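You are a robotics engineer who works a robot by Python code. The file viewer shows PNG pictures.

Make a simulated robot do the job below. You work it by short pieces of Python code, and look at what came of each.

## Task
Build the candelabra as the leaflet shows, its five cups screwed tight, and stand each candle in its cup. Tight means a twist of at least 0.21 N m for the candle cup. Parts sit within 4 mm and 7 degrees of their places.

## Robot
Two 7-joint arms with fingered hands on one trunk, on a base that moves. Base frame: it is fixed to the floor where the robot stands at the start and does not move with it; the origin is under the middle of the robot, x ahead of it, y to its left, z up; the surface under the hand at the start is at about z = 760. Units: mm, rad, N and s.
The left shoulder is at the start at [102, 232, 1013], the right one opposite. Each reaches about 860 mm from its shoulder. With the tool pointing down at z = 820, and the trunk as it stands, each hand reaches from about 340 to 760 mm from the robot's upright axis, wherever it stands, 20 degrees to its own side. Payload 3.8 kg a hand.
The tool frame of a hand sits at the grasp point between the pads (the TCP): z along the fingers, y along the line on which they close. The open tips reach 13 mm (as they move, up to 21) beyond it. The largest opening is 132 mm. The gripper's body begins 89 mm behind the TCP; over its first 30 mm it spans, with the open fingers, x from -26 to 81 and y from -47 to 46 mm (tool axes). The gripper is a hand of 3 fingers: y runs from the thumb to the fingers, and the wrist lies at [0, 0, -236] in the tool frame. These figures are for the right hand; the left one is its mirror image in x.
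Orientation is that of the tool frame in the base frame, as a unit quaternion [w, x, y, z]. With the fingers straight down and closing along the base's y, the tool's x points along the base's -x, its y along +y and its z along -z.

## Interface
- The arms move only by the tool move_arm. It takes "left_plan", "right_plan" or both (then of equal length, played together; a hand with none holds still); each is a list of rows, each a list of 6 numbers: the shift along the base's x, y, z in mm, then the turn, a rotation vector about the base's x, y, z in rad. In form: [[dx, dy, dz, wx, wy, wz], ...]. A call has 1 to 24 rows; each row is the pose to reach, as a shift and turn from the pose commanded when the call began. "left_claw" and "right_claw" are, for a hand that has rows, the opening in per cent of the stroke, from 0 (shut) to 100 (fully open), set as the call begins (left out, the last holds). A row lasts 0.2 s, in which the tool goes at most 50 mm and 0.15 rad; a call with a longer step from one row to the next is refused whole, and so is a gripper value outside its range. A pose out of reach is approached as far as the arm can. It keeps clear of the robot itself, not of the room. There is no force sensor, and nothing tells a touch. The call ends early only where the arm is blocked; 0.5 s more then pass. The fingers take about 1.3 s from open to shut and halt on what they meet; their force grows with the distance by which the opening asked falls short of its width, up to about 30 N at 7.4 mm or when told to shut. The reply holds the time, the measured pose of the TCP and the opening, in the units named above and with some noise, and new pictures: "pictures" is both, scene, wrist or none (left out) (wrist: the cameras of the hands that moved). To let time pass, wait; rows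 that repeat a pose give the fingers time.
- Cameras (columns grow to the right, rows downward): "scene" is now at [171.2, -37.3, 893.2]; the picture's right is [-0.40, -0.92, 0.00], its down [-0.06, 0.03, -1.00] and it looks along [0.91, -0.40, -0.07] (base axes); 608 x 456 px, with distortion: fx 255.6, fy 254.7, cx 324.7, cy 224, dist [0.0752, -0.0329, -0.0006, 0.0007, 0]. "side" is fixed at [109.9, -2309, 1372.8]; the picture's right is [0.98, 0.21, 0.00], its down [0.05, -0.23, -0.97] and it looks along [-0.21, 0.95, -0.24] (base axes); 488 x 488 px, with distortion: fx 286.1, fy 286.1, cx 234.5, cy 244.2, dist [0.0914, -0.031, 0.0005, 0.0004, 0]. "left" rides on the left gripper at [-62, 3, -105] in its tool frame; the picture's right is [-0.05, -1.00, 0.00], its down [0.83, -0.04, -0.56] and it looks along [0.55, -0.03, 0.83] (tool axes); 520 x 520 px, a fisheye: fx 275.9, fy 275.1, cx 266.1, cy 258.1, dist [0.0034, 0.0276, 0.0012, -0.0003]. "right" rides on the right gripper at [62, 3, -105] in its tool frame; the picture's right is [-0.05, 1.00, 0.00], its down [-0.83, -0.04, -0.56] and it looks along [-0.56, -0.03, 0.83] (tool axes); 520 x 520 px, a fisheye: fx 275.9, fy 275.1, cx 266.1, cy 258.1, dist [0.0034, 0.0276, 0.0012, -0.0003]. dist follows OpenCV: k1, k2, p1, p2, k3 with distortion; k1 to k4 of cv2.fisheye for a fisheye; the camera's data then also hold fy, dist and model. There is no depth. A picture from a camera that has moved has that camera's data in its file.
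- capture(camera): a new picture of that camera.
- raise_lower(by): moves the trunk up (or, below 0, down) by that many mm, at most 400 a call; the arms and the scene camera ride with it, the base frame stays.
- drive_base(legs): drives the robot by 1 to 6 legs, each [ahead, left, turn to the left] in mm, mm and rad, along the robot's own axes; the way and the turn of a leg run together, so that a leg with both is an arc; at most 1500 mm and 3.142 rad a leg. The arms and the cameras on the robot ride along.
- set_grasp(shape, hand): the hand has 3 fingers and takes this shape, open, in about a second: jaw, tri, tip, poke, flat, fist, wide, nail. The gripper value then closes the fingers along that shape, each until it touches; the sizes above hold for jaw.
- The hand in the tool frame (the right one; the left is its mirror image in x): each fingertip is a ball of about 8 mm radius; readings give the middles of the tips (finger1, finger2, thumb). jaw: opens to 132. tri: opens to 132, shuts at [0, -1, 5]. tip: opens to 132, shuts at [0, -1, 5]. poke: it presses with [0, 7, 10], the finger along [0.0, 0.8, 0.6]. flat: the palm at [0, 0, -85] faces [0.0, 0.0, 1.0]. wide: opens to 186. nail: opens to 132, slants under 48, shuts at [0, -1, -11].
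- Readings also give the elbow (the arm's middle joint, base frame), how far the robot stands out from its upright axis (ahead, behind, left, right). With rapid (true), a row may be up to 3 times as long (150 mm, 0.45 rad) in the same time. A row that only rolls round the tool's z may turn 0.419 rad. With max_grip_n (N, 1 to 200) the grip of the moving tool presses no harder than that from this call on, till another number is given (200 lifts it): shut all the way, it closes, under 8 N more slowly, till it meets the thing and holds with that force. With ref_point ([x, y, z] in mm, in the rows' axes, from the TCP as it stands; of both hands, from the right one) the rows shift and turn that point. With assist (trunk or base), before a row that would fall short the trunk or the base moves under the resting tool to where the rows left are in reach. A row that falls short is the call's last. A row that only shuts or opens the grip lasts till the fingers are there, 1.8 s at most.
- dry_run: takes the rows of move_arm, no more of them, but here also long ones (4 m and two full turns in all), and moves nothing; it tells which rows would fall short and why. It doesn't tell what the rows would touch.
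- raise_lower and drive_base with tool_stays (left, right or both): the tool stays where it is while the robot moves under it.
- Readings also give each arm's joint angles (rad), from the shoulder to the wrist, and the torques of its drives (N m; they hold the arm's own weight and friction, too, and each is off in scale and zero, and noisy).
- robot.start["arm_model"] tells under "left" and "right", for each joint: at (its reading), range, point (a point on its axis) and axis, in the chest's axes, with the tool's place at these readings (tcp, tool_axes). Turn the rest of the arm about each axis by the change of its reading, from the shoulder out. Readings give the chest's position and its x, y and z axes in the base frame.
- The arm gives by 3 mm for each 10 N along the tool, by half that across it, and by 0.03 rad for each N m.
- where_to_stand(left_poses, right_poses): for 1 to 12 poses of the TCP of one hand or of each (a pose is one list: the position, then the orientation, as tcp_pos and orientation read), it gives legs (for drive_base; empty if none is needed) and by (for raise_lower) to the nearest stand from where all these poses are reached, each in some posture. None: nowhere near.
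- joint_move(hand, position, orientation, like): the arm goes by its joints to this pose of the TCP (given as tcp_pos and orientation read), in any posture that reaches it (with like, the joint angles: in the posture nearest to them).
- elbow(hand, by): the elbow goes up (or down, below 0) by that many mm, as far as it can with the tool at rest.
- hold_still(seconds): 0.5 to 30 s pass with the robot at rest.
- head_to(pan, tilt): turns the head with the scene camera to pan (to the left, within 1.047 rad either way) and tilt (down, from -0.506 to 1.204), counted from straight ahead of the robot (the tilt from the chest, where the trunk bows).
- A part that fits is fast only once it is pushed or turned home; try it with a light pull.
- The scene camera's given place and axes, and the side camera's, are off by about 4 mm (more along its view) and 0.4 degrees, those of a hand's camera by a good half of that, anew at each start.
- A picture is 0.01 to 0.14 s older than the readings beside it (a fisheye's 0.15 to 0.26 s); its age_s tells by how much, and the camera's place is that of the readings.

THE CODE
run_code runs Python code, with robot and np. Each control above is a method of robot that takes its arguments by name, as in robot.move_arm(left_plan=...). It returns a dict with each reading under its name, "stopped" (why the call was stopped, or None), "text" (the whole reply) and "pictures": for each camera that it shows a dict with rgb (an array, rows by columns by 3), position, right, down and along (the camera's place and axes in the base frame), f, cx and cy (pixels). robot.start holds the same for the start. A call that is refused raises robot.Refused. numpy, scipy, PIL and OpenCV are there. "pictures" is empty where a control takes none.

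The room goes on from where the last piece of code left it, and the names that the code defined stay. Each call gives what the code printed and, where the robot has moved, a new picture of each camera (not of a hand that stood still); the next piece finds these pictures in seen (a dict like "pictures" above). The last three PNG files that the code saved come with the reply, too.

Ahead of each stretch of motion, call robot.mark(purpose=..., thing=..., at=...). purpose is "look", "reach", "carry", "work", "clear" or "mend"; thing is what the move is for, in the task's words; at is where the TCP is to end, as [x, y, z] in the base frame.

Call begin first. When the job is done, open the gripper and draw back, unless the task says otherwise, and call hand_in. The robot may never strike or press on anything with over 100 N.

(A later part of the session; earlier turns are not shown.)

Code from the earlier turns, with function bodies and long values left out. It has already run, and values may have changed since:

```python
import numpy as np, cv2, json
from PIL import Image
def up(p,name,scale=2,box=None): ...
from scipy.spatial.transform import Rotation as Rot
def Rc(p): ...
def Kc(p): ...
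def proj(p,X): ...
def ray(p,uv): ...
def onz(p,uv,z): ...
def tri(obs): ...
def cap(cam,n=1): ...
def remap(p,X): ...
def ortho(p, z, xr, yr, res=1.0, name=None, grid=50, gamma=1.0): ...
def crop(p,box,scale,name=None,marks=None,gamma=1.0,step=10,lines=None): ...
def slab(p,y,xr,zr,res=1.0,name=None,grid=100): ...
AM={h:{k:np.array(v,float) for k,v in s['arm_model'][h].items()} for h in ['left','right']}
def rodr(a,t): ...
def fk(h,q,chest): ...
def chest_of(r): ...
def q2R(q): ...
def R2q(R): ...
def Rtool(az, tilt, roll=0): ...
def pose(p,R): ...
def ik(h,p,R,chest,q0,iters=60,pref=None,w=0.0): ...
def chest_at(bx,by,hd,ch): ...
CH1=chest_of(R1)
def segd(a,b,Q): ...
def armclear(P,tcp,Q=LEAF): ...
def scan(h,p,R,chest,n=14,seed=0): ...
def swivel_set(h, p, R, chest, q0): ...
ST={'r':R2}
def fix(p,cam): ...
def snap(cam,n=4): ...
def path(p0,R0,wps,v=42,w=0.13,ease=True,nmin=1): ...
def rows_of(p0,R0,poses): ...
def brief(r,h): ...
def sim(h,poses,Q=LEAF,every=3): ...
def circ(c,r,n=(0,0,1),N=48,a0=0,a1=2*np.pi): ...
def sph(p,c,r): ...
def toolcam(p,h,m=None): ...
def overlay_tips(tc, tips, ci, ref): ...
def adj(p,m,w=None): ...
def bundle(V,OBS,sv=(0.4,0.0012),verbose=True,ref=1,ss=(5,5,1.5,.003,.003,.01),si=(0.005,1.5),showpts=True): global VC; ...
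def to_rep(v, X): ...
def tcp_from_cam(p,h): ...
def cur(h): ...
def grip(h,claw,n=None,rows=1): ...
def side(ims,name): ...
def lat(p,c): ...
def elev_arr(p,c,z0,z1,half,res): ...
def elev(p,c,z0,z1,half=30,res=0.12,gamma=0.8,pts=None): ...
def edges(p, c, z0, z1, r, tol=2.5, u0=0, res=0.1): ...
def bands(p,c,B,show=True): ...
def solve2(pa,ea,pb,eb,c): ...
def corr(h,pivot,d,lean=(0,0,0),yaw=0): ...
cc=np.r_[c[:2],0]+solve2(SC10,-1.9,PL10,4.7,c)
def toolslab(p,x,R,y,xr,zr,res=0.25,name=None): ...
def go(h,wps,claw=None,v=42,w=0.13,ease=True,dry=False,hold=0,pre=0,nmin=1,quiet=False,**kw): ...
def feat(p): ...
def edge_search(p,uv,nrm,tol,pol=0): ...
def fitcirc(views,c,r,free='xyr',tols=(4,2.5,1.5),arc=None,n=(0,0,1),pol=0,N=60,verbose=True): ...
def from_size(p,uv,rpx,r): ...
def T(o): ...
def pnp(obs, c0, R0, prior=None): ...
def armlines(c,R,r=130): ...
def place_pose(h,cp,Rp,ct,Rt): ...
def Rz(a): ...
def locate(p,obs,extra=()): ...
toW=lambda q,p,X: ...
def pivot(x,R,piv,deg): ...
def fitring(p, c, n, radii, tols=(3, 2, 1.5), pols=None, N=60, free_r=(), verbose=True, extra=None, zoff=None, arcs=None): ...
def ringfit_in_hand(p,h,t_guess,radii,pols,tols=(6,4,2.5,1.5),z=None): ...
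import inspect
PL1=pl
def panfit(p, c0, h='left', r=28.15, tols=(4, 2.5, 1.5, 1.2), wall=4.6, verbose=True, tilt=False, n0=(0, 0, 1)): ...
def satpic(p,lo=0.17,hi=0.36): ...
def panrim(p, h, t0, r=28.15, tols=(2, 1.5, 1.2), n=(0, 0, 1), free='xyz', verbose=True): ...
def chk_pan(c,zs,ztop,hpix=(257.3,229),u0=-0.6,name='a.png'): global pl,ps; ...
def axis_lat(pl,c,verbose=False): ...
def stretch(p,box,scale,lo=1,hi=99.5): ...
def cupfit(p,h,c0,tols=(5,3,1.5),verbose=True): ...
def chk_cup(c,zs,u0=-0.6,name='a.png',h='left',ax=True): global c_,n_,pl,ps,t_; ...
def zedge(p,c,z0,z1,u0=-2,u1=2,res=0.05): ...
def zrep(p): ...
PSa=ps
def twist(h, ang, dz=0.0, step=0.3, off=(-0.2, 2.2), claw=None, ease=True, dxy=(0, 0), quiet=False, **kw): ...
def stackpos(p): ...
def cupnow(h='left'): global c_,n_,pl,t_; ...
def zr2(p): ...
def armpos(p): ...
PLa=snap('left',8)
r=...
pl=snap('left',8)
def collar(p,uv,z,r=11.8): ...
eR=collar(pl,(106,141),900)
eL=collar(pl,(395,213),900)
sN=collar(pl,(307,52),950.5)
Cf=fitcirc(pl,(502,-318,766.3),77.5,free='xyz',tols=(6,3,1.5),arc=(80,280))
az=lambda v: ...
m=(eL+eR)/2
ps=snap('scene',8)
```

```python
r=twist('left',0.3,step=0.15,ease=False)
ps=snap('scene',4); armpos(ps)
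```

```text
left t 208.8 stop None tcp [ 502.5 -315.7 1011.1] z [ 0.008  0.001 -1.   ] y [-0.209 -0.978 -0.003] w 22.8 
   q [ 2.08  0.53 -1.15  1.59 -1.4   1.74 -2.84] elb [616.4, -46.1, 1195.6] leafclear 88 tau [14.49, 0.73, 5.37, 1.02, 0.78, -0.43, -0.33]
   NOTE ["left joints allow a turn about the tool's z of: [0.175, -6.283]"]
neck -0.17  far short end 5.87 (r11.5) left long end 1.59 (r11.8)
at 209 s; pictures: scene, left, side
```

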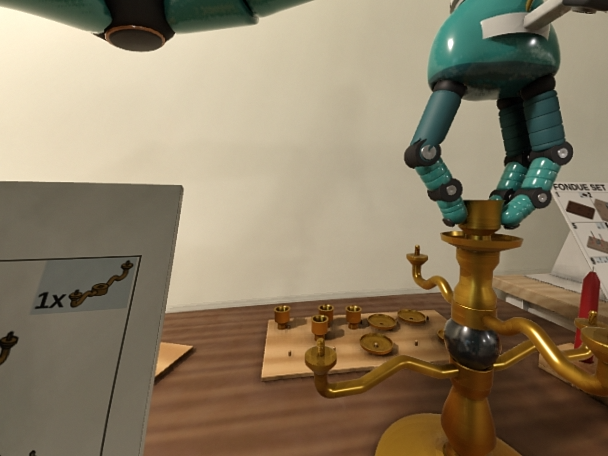

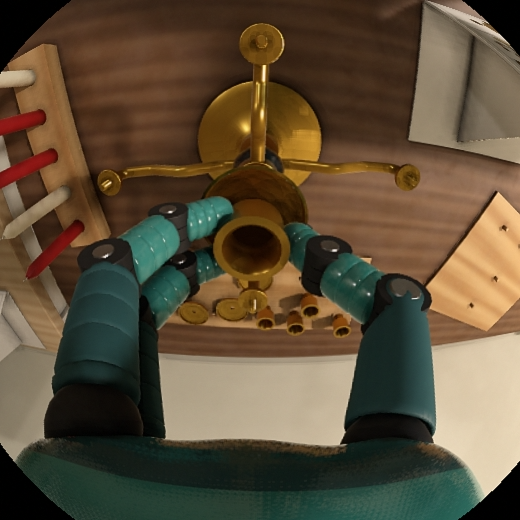

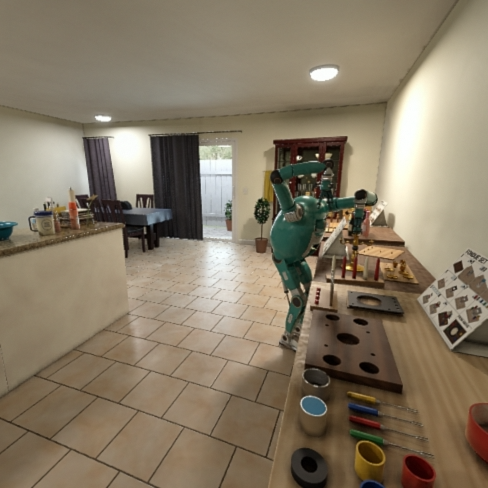

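```python
robot.mark(purpose='clear',thing='candle cup',at=[502,-316,1060])
r=grip('left',48,200)
STUD=dict(LL=np.array([517,-188,900.5]),LR=np.array([486,-448,900.5]),SF=np.array([590,-332,950.8]),SN=np.array([411,-302,950.8]))
PANS=dict(p2=(707.5,-352),p3=(772,-402),p4=(775,-472),p5=(685,-494)); CUPS=dict(c1=(824,-211),c2=(803,-295),c3=(782,-344),c4=(762,-269))
def ps_(xy,z,az,h='left'): 
    R=Rtool(az,0,180 if h=='left' else 0); return [float(xy[0]),float(xy[1]),float(z)]+[float(v) for v in R2q(R)]
L=[ps_(PANS['p4'],782,-120),ps_(PANS['p5'],782,-120),ps_(CUPS['c1'],797,-100)]
for k in ('SN',):
    for az_ in (-135,135,45,-45): L.append(ps_(STUD[k],985,az_))
L+=[ps_(STUD['LL'],934,-135),ps_(STUD['LR'],934,-135),ps_(STUD['SF'],985,-135)]
print(robot.where_to_stand(left_poses=L)['text'])
print(robot.where_to_stand(left_poses=L[2:]+[ps_(CUPS['c3'],797,-120)],right_poses=[ps_(PANS['p4'],782,0,'right'),ps_(PANS['p5'],782,0,'right')])['text'])
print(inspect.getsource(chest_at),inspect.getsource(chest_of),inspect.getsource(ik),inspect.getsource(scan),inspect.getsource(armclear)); print(CH1)
pr=snap('right',2); pd=cap('side',6)
side([up(pr,'x.png',1.7) or Image.open('x.png'),crop(pd,(250,140,420,360),4,gamma=0.7,step=0)],'a.png')
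```

```text
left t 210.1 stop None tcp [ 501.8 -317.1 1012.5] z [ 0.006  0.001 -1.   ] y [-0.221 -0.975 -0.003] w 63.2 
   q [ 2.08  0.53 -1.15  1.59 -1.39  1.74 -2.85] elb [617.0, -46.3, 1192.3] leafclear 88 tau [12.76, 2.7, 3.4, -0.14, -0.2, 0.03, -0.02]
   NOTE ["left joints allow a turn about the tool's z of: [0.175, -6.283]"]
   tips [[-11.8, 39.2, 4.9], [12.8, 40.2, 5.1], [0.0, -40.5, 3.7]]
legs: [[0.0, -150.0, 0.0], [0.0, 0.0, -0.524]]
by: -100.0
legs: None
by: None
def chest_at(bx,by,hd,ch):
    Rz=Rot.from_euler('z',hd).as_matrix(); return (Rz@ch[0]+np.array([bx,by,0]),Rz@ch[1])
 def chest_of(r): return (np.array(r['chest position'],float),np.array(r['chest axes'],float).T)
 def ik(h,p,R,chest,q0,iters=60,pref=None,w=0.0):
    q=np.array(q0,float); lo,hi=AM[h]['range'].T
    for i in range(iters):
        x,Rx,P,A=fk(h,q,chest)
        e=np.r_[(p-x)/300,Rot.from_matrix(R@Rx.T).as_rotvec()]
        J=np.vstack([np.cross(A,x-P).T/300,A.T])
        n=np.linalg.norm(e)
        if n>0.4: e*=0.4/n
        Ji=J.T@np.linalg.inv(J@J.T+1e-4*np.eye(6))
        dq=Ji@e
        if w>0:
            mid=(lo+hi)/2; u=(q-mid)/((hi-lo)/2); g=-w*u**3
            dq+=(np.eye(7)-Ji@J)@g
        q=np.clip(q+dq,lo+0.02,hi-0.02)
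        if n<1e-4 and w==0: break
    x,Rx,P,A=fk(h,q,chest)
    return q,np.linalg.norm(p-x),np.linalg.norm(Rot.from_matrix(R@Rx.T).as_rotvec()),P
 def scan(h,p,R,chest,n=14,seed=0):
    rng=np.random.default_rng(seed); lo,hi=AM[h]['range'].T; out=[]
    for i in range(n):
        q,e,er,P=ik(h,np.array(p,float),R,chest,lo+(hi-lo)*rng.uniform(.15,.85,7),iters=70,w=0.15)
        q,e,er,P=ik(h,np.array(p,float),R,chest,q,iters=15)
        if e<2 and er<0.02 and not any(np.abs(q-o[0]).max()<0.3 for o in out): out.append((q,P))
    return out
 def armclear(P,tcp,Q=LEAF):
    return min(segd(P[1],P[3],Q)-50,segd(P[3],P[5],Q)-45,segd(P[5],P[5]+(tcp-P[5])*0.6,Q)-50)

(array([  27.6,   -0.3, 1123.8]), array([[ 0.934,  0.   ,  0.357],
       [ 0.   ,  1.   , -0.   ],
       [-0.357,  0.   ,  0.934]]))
at 210 s; pictures: scene, left, side, x.png, a.png
```

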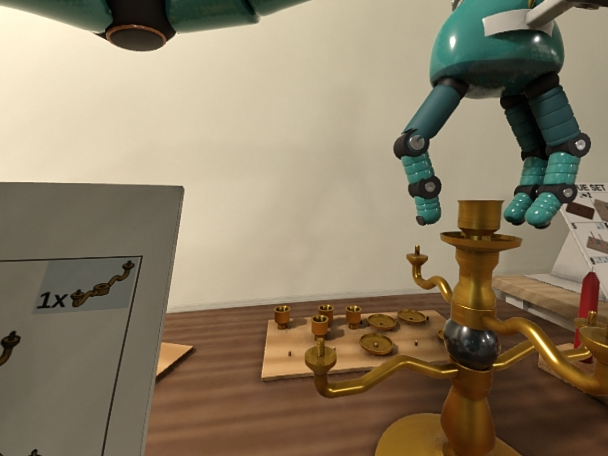

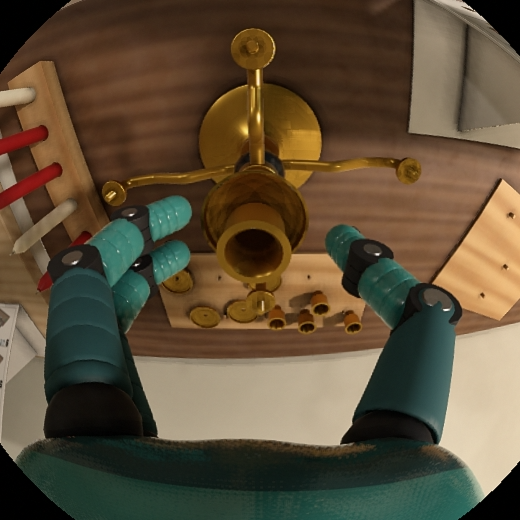

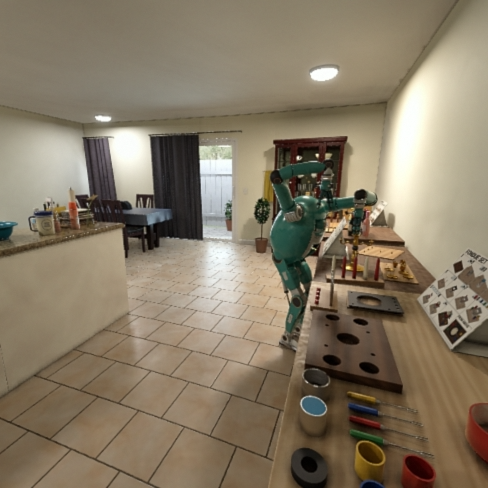

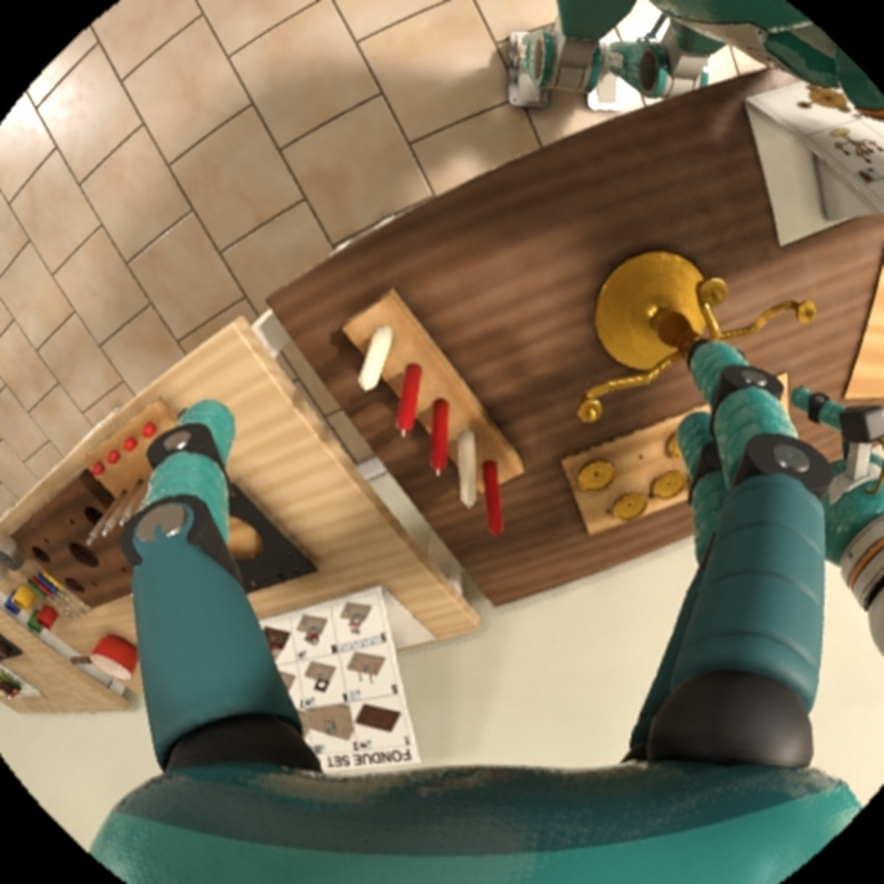

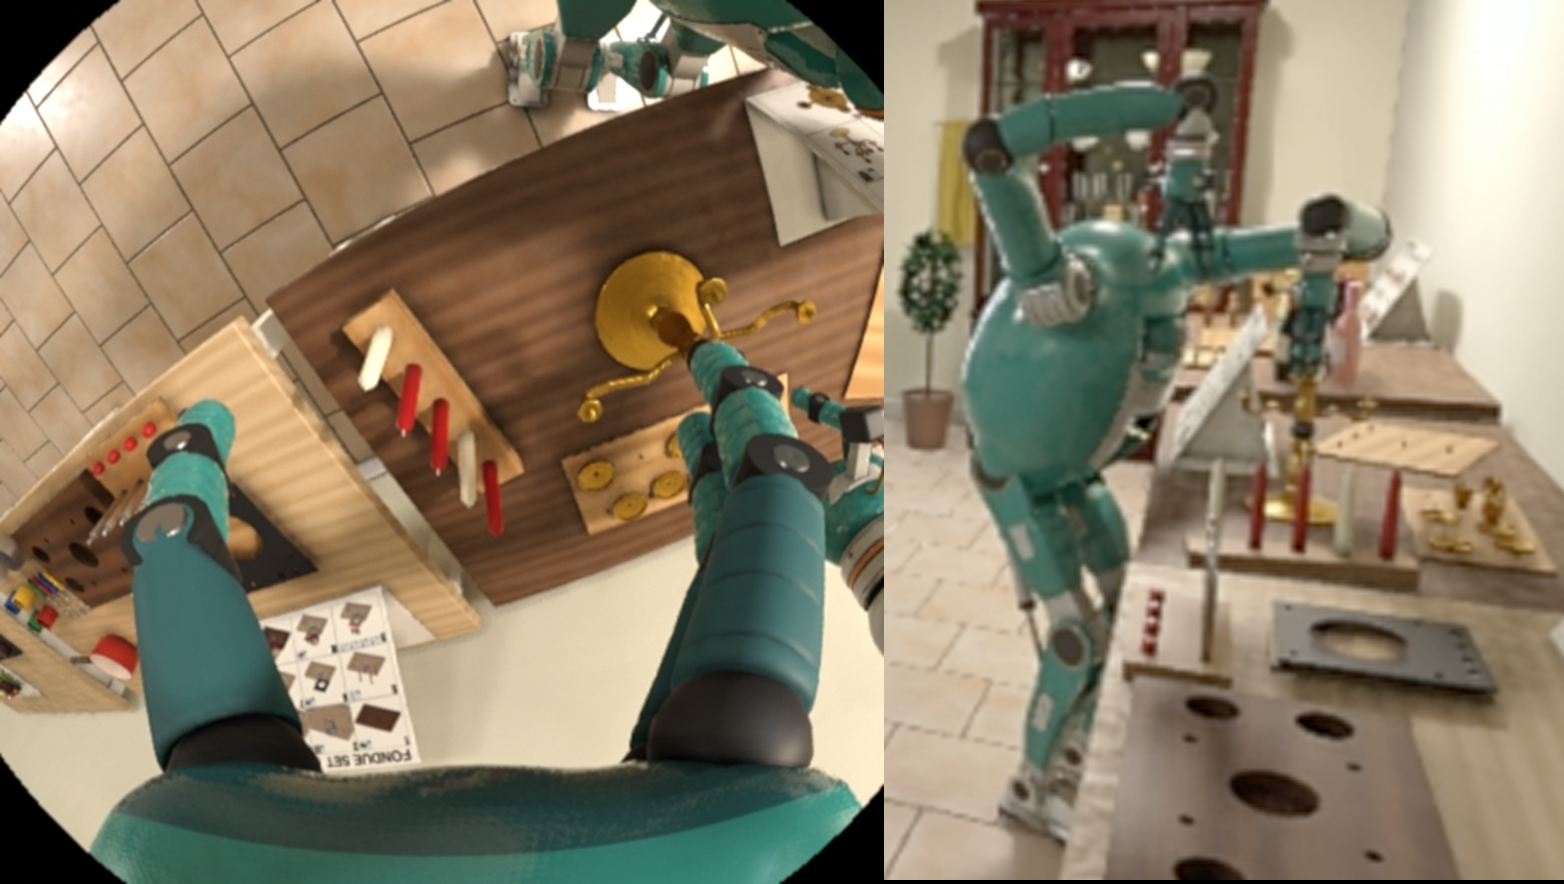

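```python
s0=robot.start; print(s0['chest position'],s0['chest axes'],s0['robot x, y, heading'])
CH0=chest_of(s0)
def chest_h(k):   # k: trunk raise from the start
    u=k/120.; b0=np.arcsin(CH0[1][0,2]); b1=np.arcsin(CH1[1][0,2]); b=b0+u*(b1-b0)
    return (CH0[0]+u*(CH1[0]-CH0[0]),Rot.from_euler('y',b).as_matrix())
ch=chest_of(ST['r']); camc=(ps['position']-ch[0])@ch[1]; print('cam in chest',camc)
SH=np.array([33.2,232.3,34.3])
for k in (0,60,120,181): c=chest_h(k); print(k,c[0].round(),'shoulder',(c[0]+c[1]@SH).round(),'cam',(c[0]+c[1]@camc).round())
# reach of the wrist
lo,hi=AM['left']['range'].T
for e in (0.035,0.3,0.6,2.0,2.2,2.4,2.51):
    q=np.array(ST['r']['left_joint angles']); q[3]=e; P=fk('left',q,ch)[2]; print(e,np.linalg.norm(P[5]-P[1]).round())
print(fk('left',np.array(ST['r']['left_joint angles']),ch)[2].round())
```

```text
[54.6, 0.1, 1001.6] [[0.8433, 0.0, -0.5375], [0.0, 1.0, 0.0], [0.5375, 0.0, 0.8433]] [1.2, -2.8, 0.001]
cam in chest [193.728  14.06  -31.372]
0 [  55.    0. 1002.] shoulder [ 101.  232. 1013.] cam [201.  14. 871.]
60 [  41.   -0. 1063.] shoulder [  86.  232. 1078.] cam [200.  14. 948.]
120 [  28.   -0. 1124.] shoulder [  71.  232. 1144.] cam [ 197.   14. 1025.]
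181 [  14.   -1. 1186.] shoulder [  55.  232. 1210.] cam [ 193.   14. 1105.]
0.035 621.0
0.3 622.0
0.6 610.0
2.0 385.0
2.2 335.0
2.4 281.0
2.51 250.0
[[ 295.   83. 1112.]
 [ 349.  121. 1132.]
 [ 434.   78. 1149.]
 [ 619.  -48. 1194.]
 [ 598. -143. 1215.]
 [ 500. -317. 1248.]
 [ 500. -317. 1193.]]
at 210 s; pictures: none, as the robot has not moved
```

```python
def Rpan(az): return Rtool(az,0,180)@Rot.from_rotvec([-0.018,0,0]).as_matrix()
x,R=cur('left'); azn=np.degrees(np.arctan2(R[1,1],R[0,1]))+90; print(x,azn)
P2=np.array([706.7,-349.5,777.]); Rg=Rpan(-200); pg=P2-Rg@np.array([1.0,1.9,5.0]); print(pg)
wps=[(x+[0,0,34],Rtool(azn+12,0,180)),((600,-332,1045),Rtool(-310,0,180)),((695,-348,960),Rtool(-255,0,180)),(pg+[0,0,42],Rg)]
poses=go('left',wps+[(pg,Rg)],w=0.33,dry=True)
```

```text
[ 501.067 -316.343 1013.437] -12.842292560151392
[ 706.959 -351.712  781.965]
0 [ 501. -316. 1035.] [ 2.12  0.53 -1.13  1.56 -1.36  1.77 -2.76] elb [ 615.  -48. 1208.] clr 94 err 0.0 0.0
3 [ 584. -329. 1046.] [ 2.15  0.57 -1.21  1.31 -1.36  1.76 -2.19] elb [ 618.  -39. 1218.] clr 97 err 0.0 0.0
6 [ 680. -345.  991.] [ 2.09  0.51 -1.32  0.95 -1.43  1.68 -1.7 ] elb [ 615.  -55. 1191.] clr 87 err 0.0 0.0
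9 [ 705. -351.  879.] [ 1.94  0.42 -1.41  0.82 -1.49  1.51 -0.93] elb [ 612.  -69. 1133.] clr 62 err 0.0 0.0
12 [ 707. -352.  782.] [ 1.81  0.31 -1.46  0.67 -1.53  1.38 -0.63] elb [ 595.  -84. 1079.] clr 33 err 0.0 0.0
13 rows every row is in reach
at 210 s; pictures: scene, side
```

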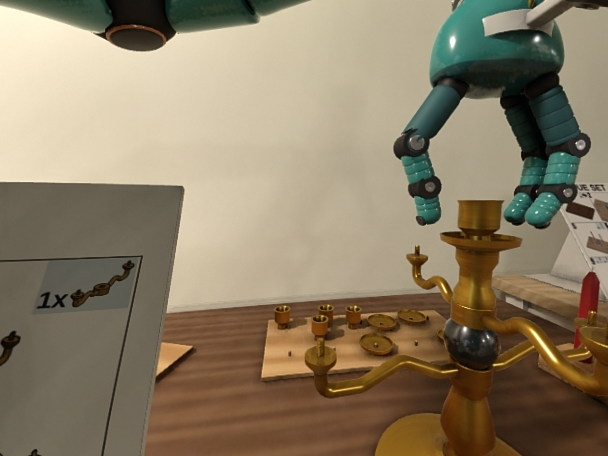

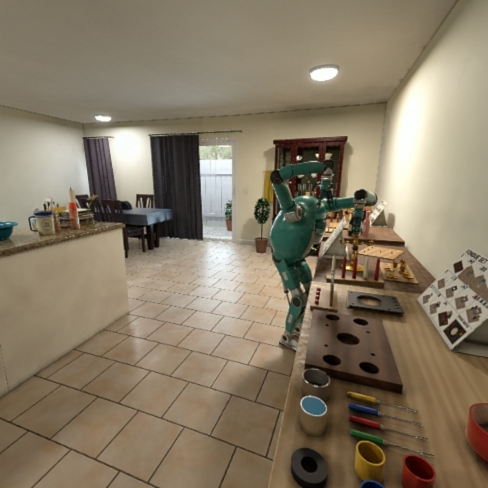

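```python
robot.mark(purpose='reach',thing='drip pan',at=[float(v) for v in pg])
try:
    r=go('left',wps,w=0.30,v=36,hold=2)
except robot.Refused as e:
    print('refused',e)
pl=snap('left',6)
C,t=panrim(pl,'left',(P2-tcp_from_cam(pl,'left')[0])@tcp_from_cam(pl,'left')[1],tols=(5,3,1.5),free='xy')
u,v=proj(pl,C[:3]); crop(pl,(u-90,v-70,u+90,v+80),6,'a.png',gamma=0.7,lines=[circ(C[:3],C[3])])
```

```text
refused row 2 steps farther than a row can; nothing moved
circle [ 708.23 -350.69  776.98   28.15] med res 0.25
  tool [208.74 -11.83 237.28]
at 210 s; pictures: scene, side, a.png
```

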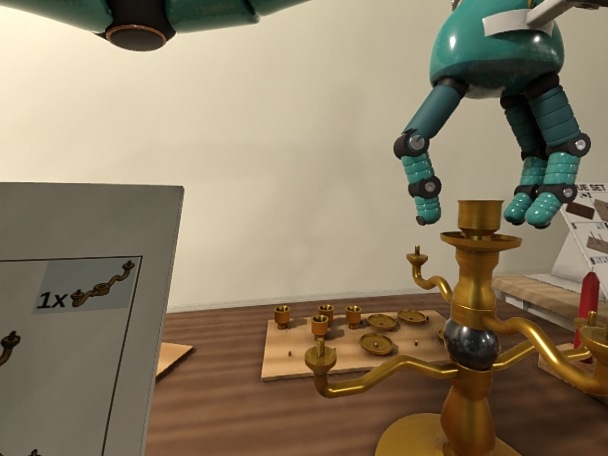

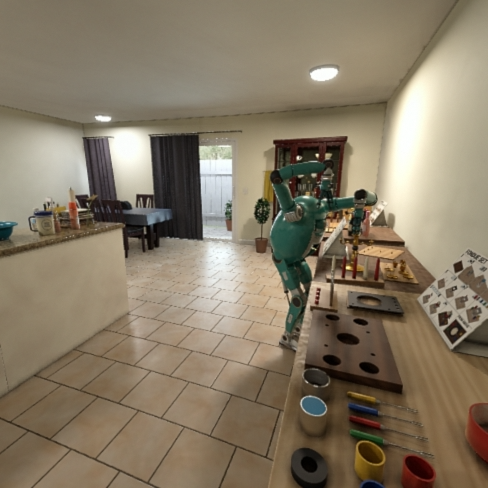

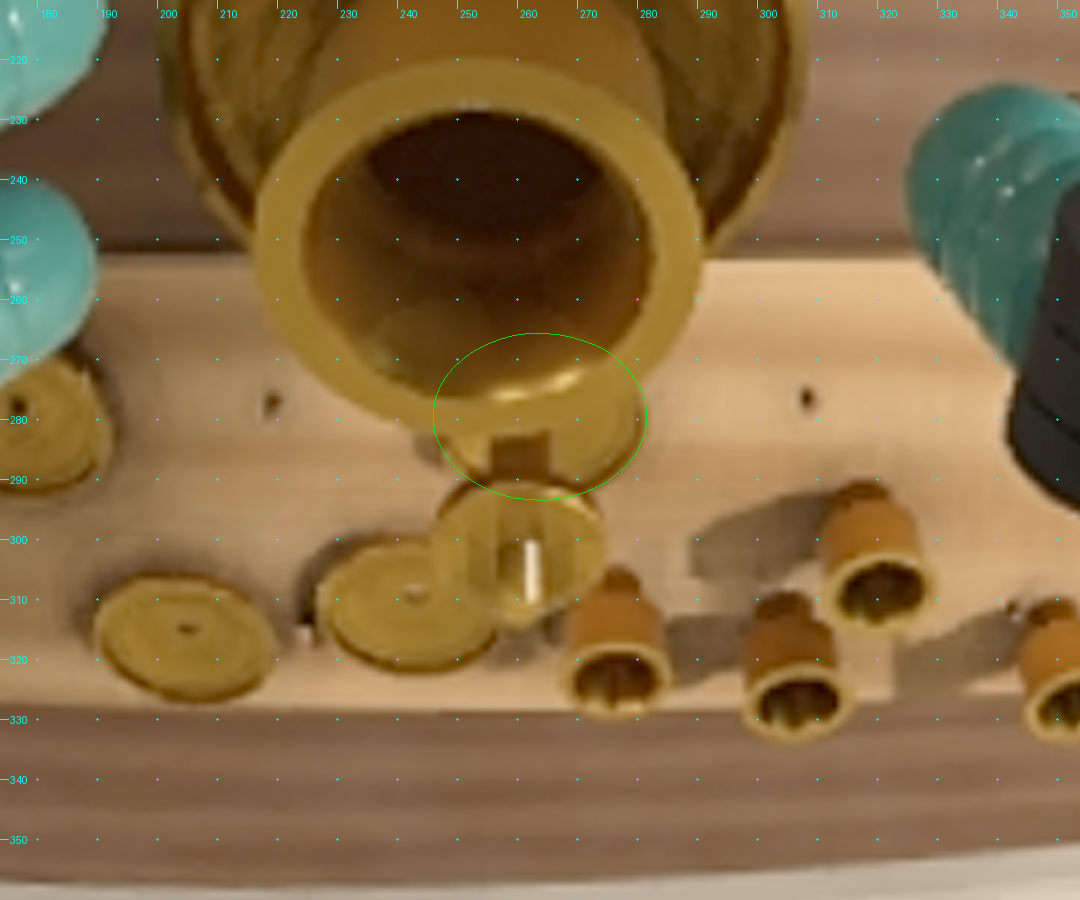

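```python
wps=[(x+[0,0,34],Rtool(azn+8,0,180)),((600,-332,1045),Rtool(-315,0,180)),((695,-348,960),Rtool(-255,0,180)),(pg+[0,0,42],Rg)]
r=go('left',wps,w=0.145,v=36,hold=2)
pl=snap('left',6); x,R=tcp_from_cam(pl,'left')
C,t=panrim(pl,'left',(np.array([707.5,-351,777])-x)@R,tols=(6,4,2.5,1.5),free='xy')
u,v=proj(pl,C[:3]); crop(pl,(u-90,v-70,u+90,v+80),6,'a.png',gamma=0.7,lines=[circ(C[:3],C[3])])
```

```text
left t 215.0 stop None tcp [ 705.6 -349.8  821.4] z [ 0.007  0.015 -1.   ] y [0.343 0.939 0.016] w 63.1 
   q [ 1.84  0.35 -1.41  0.73 -1.54  1.43 -0.61] elb [603.2, -75.9, 1097.9] leafclear 49 tau [16.7, 2.82, 1.49, 0.26, -0.12, 0.15, 0.04]
   NOTE ["left joints allow a turn about the tool's z of: [2.269, -3.491]"]
circle [ 708.97 -348.79  777.     28.15] med res 0.46
  tool [-2.17  2.38 43.47]
at 215 s; pictures: scene, left, side, a.png
```

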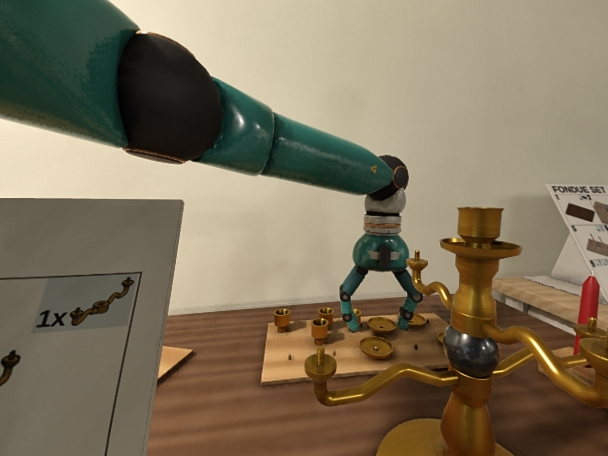

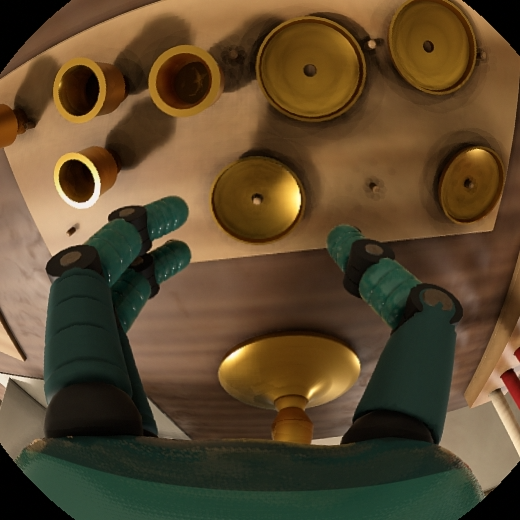

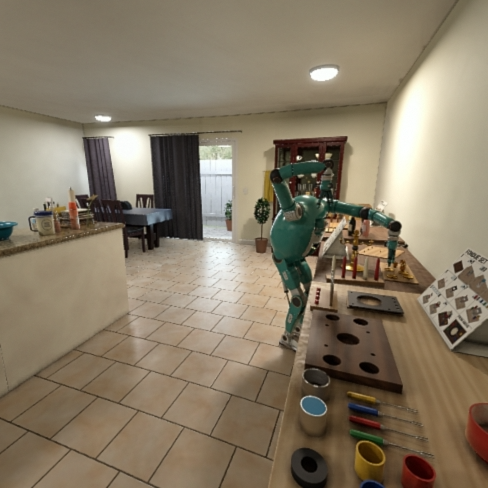

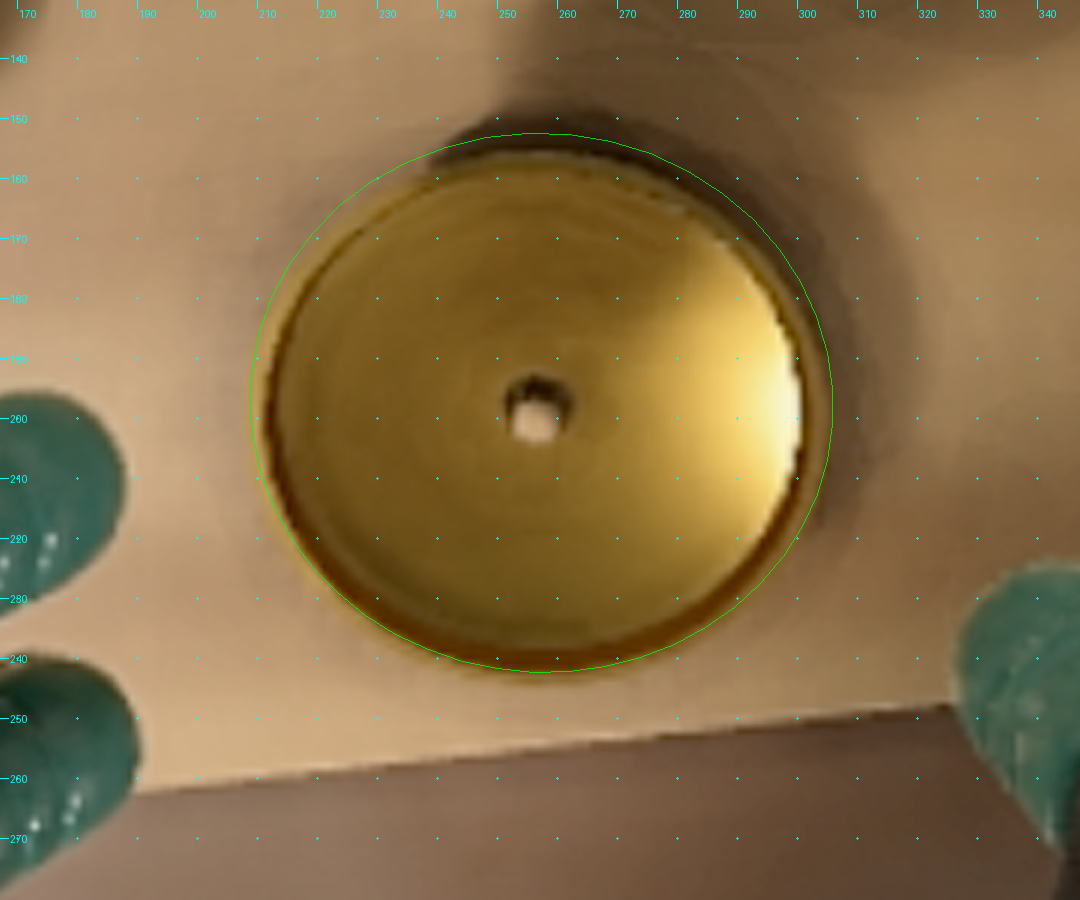

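```python
def arc_far(p,c,half=115):
    d=p['position']-np.array(c); a=np.degrees(np.arctan2(d[1],d[0])); return (a+180-half,a+180+half)
c1_=np.array([729.83,-207.21,777.])
Ci=fitcirc(PL1,c1_,26.5,free='xyr',tols=(1.5,1.2),arc=arc_far(PL1,c1_),pol=1)
RIN=Ci[3]
def panfit2(p,h,c0,tols=(5,3,1.5,1.2),half=120,n=(0,0,1),verbose=True):
    C=fitcirc(p,c0,RIN,free='xy',tols=tols[:2],arc=arc_far(p,c0,half),pol=1,n=n,verbose=False)
    C=fitcirc(p,C[:3],RIN,free='xyz',tols=(2.5,)+tols[2:],arc=arc_far(p,c0,half),pol=1,n=n,verbose=verbose)
    x,R=tcp_from_cam(p,h); t=(C[:3]-x)@R
    if verbose: print('  pan in tool',t.round(2))
    return C[:3],t
c,t=panfit2(pl,'left',(707.5,-349,777))
u,v=proj(pl,c); crop(pl,(u-70,v-60,u+70,v+60),7,'a.png',gamma=0.7,lines=[circ(c,RIN),(circ(c,28.15),1),(circ(c-[0,0,8.5],3.5),2)])
```

```text
circle [ 729.16 -206.37  777.     27.41] med res 0.27
circle [ 705.62 -347.08  772.12   27.41] med res 0.09
  pan in tool [ 1.58  2.76 48.34]
at 215 s; pictures: a.png
```

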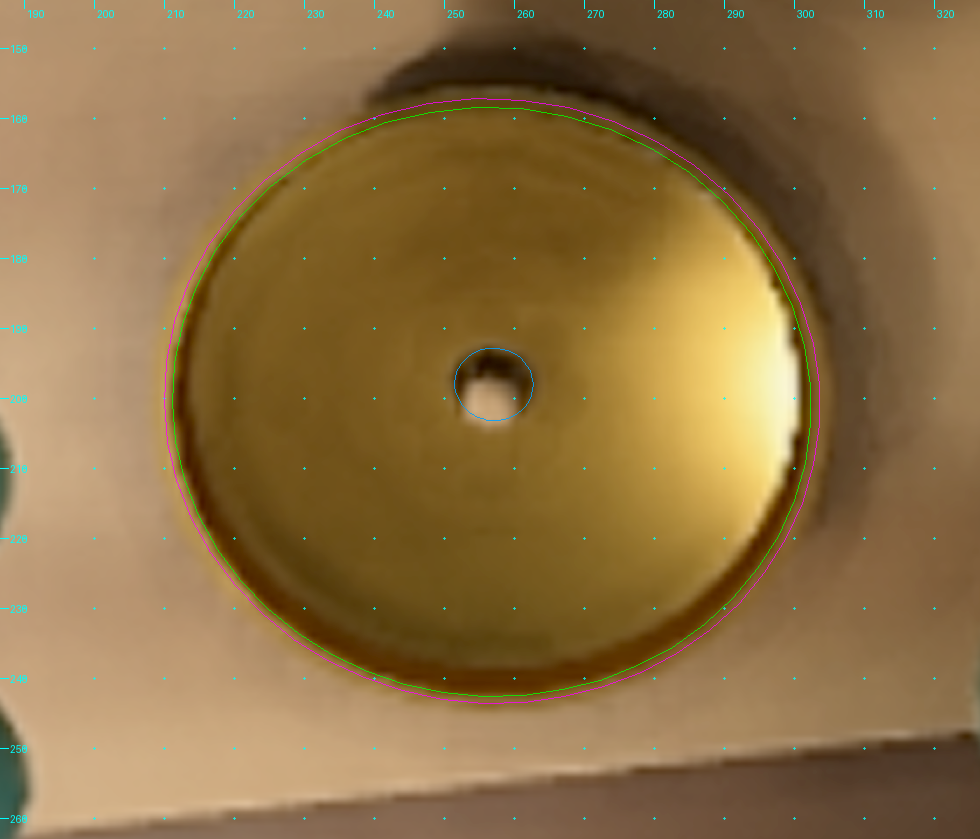

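```python
RIN=26.66
c,t=panfit2(pl,'left',(707.5,-349,777))
pg=np.r_[c[:2],776.8]-Rg@np.array([0.9,1.8,3.9]); print(pg)
r=go('left',[(pg+[0,0,12],Rg),(pg+[0,0,4],Rg),(pg,Rg)],v=13,nmin=5)
pl=snap('left',6); x,R=tcp_from_cam(pl,'left'); print(x)
c,t=panfit2(pl,'left',x+R@np.array([1,1.8,5]),tols=(4,2.5,1.5,1.2))
u,v=proj(pl,c); crop(pl,(u-110,v-70,u+110,v+70),5,'a.png',gamma=0.7,lines=[circ(c,RIN)])
```

```text
circle [ 707.19 -347.76  776.33   26.66] med res 0.09
  pan in tool [-0.15  2.72 44.14]
[ 707.396 -349.827  780.667]
left t 216.6 stop None tcp [ 707.3 -351.3  783.3] z [ 0.007  0.015 -1.   ] y [0.343 0.939 0.016] w 63.1 
   q [ 1.79  0.28 -1.43  0.62 -1.56  1.38 -0.66] elb [591.4, -87.4, 1078.3] leafclear 35 tau [15.78, 3.12, 0.91, 0.73, -0.23, -0.01, 0.02]
   NOTE ["left joints allow a turn about the tool's z of: [2.269, -3.665]"]
[ 708.581 -352.384  781.729]
circle [ 707.9  -348.59  777.35   26.66] med res 0.12
  pan in tool [1.96 3.26 4.43]
at 217 s; pictures: scene, left, side, a.png
```

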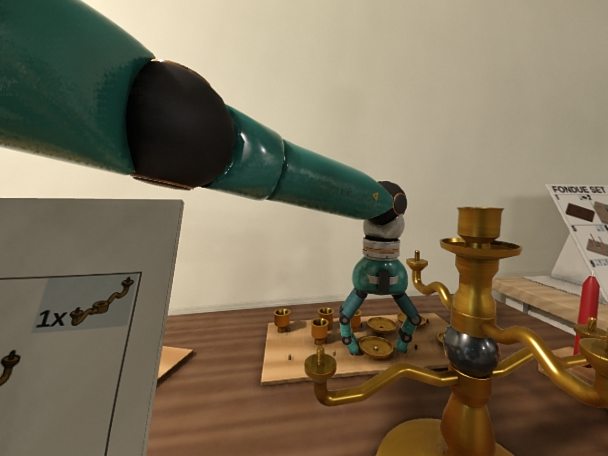

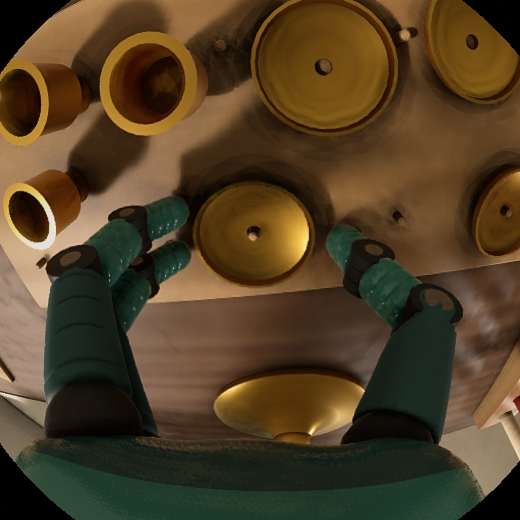

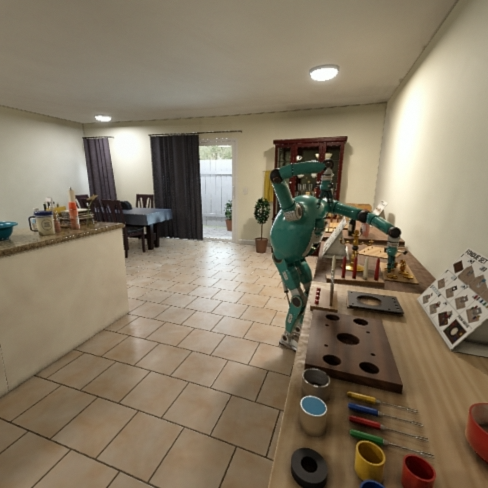

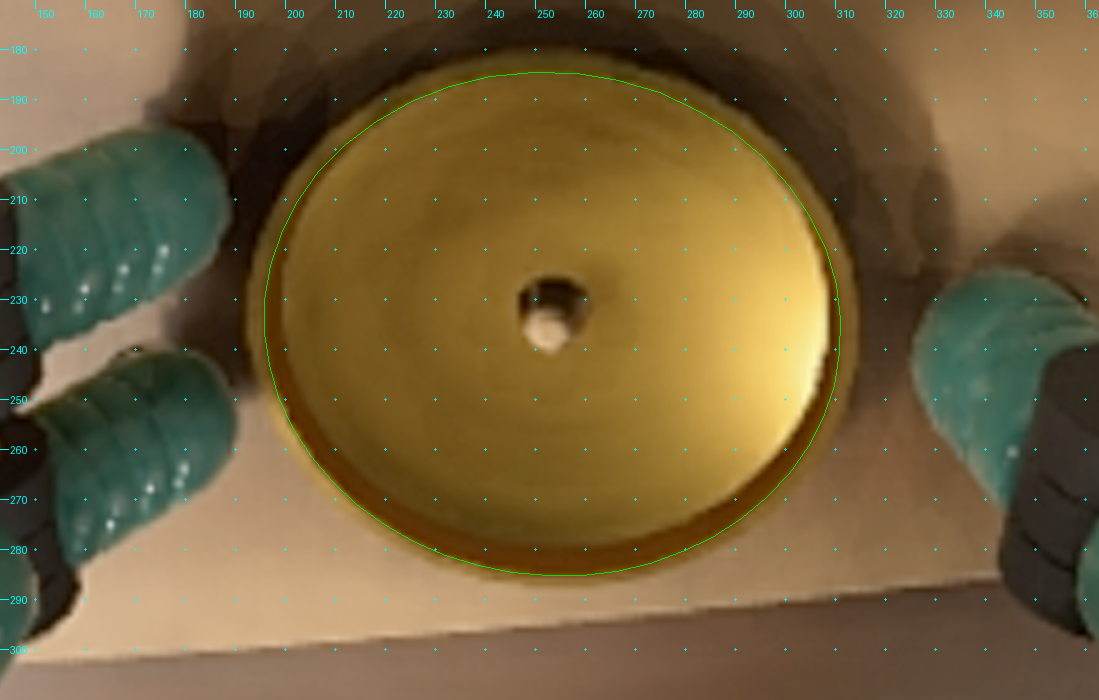

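```python
r=grip('left',0,7)
PLg=snap('left',6); xg,Rgp=tcp_from_cam(PLg,'left')
robot.mark(purpose='carry',thing='drip pan',at=[411,-302,968])
r=robot.move_arm(left_plan=[[0,0,3,0,0,0],[0,0,8,0,0,0],[0,0,14,0,0,0]]); ST['r']=r; brief(r,'left'); print(r['left_fingertips'])
pl=snap('left',6); x,R=tcp_from_cam(pl,'left')
c,t=panfit2(pl,'left',x+R@np.array([1,2,4.6]),tols=(3,2.5,1.5,1.2),half=80)
side([crop(PLg,(180,165,340,300),4,gamma=0.7),crop(pl,(180,165,340,300),4,gamma=0.7,lines=[circ(c,RIN)])],'a.png')
```

```text
left t 218.6 stop None tcp [ 707.4 -351.4  783.5] z [ 0.007  0.015 -1.   ] y [0.343 0.939 0.016] w 46.9 
   q [ 1.79  0.28 -1.43  0.62 -1.56  1.38 -0.66] elb [589.5, -86.1, 1079.7] leafclear 35 tau [14.75, 2.1, 0.61, 0.21, -0.29, -0.17, -0.02]
   NOTE ["left joints allow a turn about the tool's z of: [2.269, -3.665]"]
   tips [[-12.3, 31.8, 5.0], [11.9, 31.4, 4.4], [0.7, -33.0, 3.8]]
left t 219.6 stop None tcp [ 708.8 -349.3  797.6] z [ 0.007  0.015 -1.   ] y [0.343 0.939 0.016] w 46.9 
   q [ 1.8   0.32 -1.42  0.67 -1.56  1.4  -0.64] elb [597.7, -83.0, 1086.3] leafclear 41 tau [17.08, 2.53, 1.39, 0.44, -0.13, 0.14, -0.05]
   NOTE ["left joints allow a turn about the tool's z of: [2.269, -3.665]"]
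[[-12.3, 31.8, 5.0], [11.9, 31.4, 4.4], [0.7, -33.0, 3.8]]
circle [ 706.92 -347.99  790.49   26.66] med res 0.09
  pan in tool [1.18 2.13 4.54]
at 220 s; pictures: scene, left, side, a.png
```

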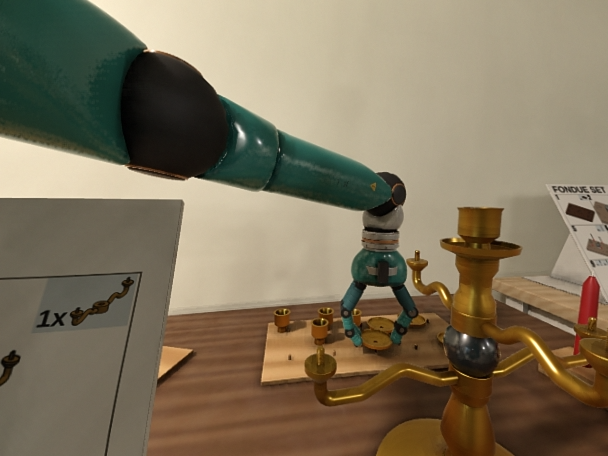

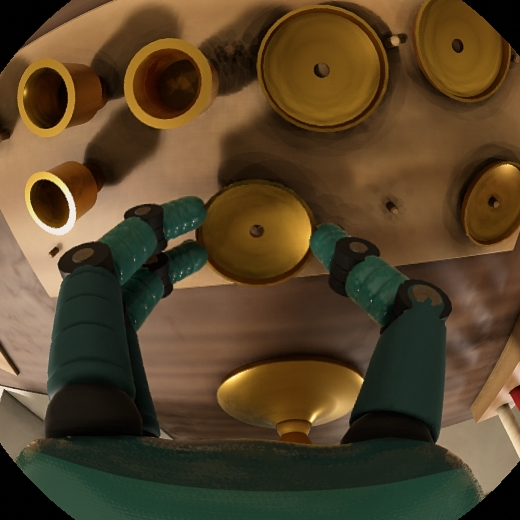

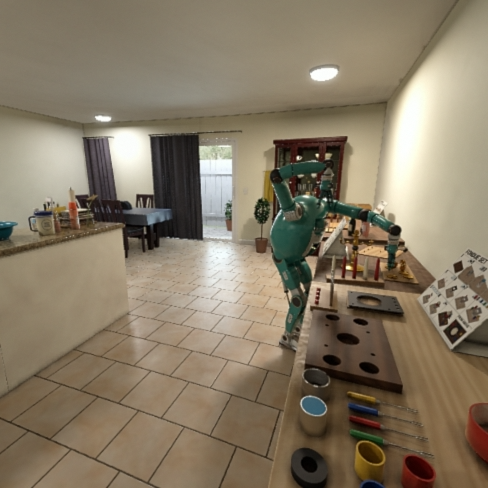

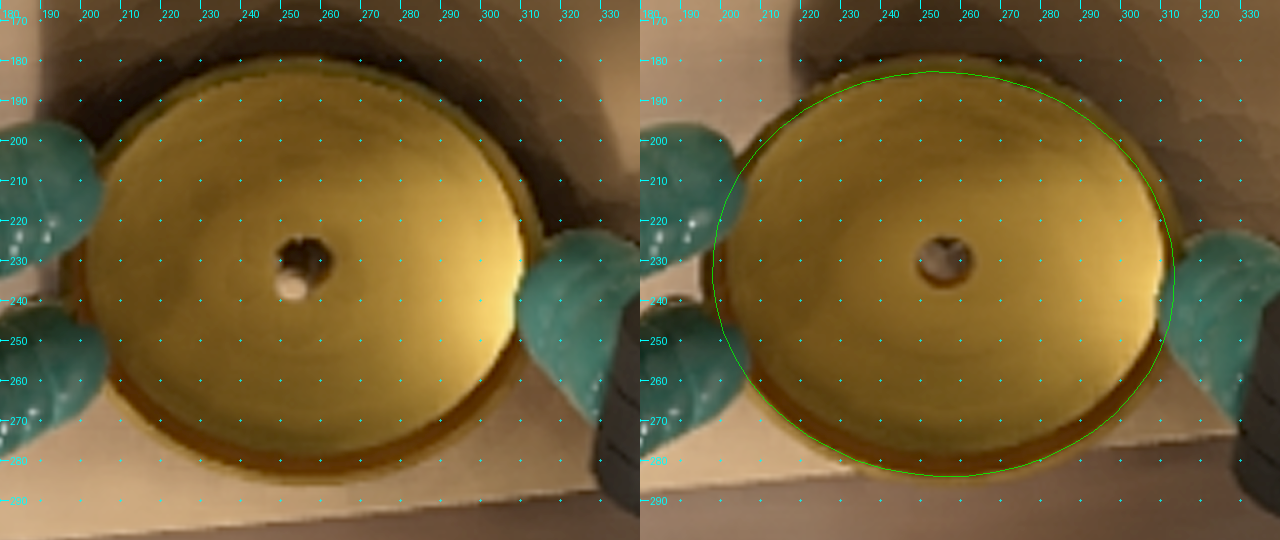

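```python
PANT=t.copy()
r=robot.head_to(pan=-0.42,tilt=0.25); ST['r']=r
ps=snap('scene',6); print(ps['position'],ps['along'])
SN=np.array([411.5,-304.,0]); o,pts=bands(ps,SN,[(955,961,2.7,4,0)])
elev(ps,SN,925,985,half=25,res=0.1,pts=pts).save('a.png')
Cc=fitcirc(ps,(411.5,-304,950.8),11.8,free='xy',tols=(6,3,1.5)); crop(ps,tuple(np.r_[proj(ps,Cc[:3])-30,proj(ps,Cc[:3])+30]),12,'b.png',lines=[circ(Cc[:3],11.8)])
```

```text
[ 302.48  -177.719 1011.298] [ 0.552 -0.795 -0.25 ]
scene lat [-0.76 -0.65  0.  ] z958:0.57(r2.5)
circle [ 413.87 -304.4   950.8    11.8 ] med res 0.6
at 221 s; pictures: scene, side, a.png, b.png
```

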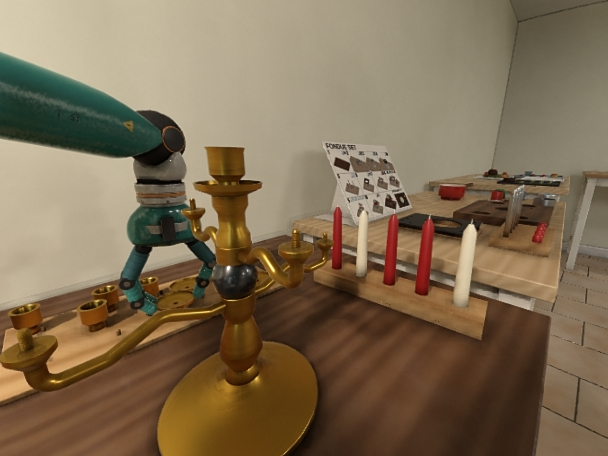

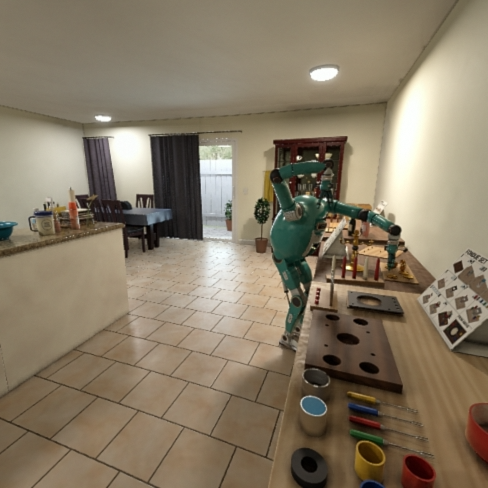

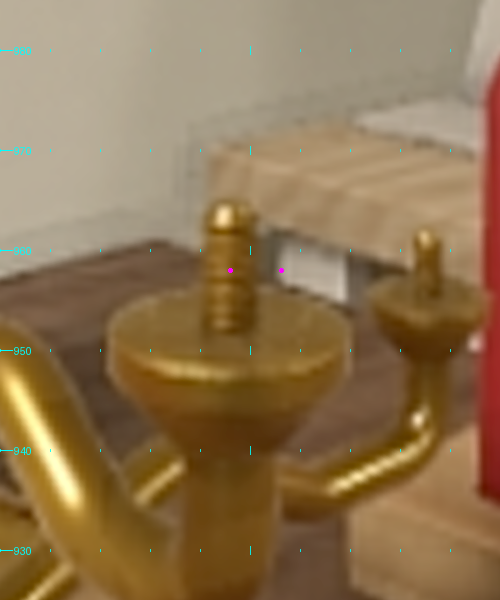

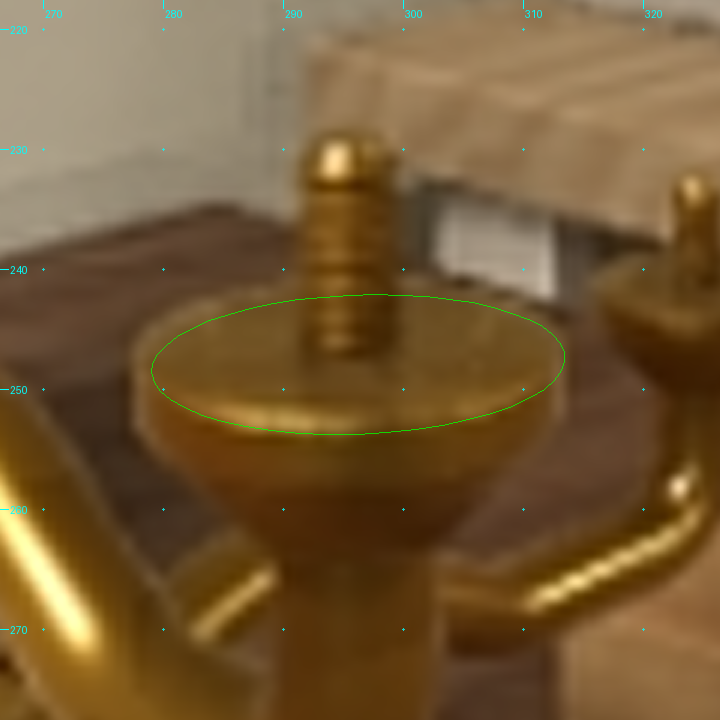

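```python
SN=np.array([413.0,-302.7,0]); ZS=964.3
def ortho_R(R): U,_,Vt=np.linalg.svd(R); return U@Vt
x,R=cur('left'); Rl=ortho_R(Rgp)
Ry=lambda a: Rz(np.radians(a))@Rl
R1=Ry(60); p1=SN+[0,0,ZS+9+11.7]-R1@PANT; print(p1)
wps=[((706,-349,880),Rl),((655,-338,1015),Ry(15)),((510,-315,1058),Ry(42)),((425,-304,1040),Ry(56)),(p1,R1)]
r=go('left',wps,v=34,hold=3)
ps=snap('scene',6); pl=snap('left',6)
side([elev(ps,SN,935,1015,half=40,res=0.11),crop(pl,(180,120,340,300),4.2,gamma=0.7)],'a.png')
```

```text
[ 413.386 -305.158  989.514]
left t 225.2 stop None tcp [ 417.4 -305.6  991.3] z [ 0.005  0.019 -1.   ] y [0.327 0.945 0.02 ] w 47.1 
   q [ 2.19  0.46 -1.3   1.74 -1.29  1.57  0.4 ] elb [595.2, -70.3, 1226.0] leafclear 104 tau [11.16, 2.58, 3.29, -0.95, -0.2, 0.12, -0.04]
   NOTE ["left joints allow a turn about the tool's z of: [3.316, -3.142]"]
at 225 s; pictures: scene, left, side, a.png
```

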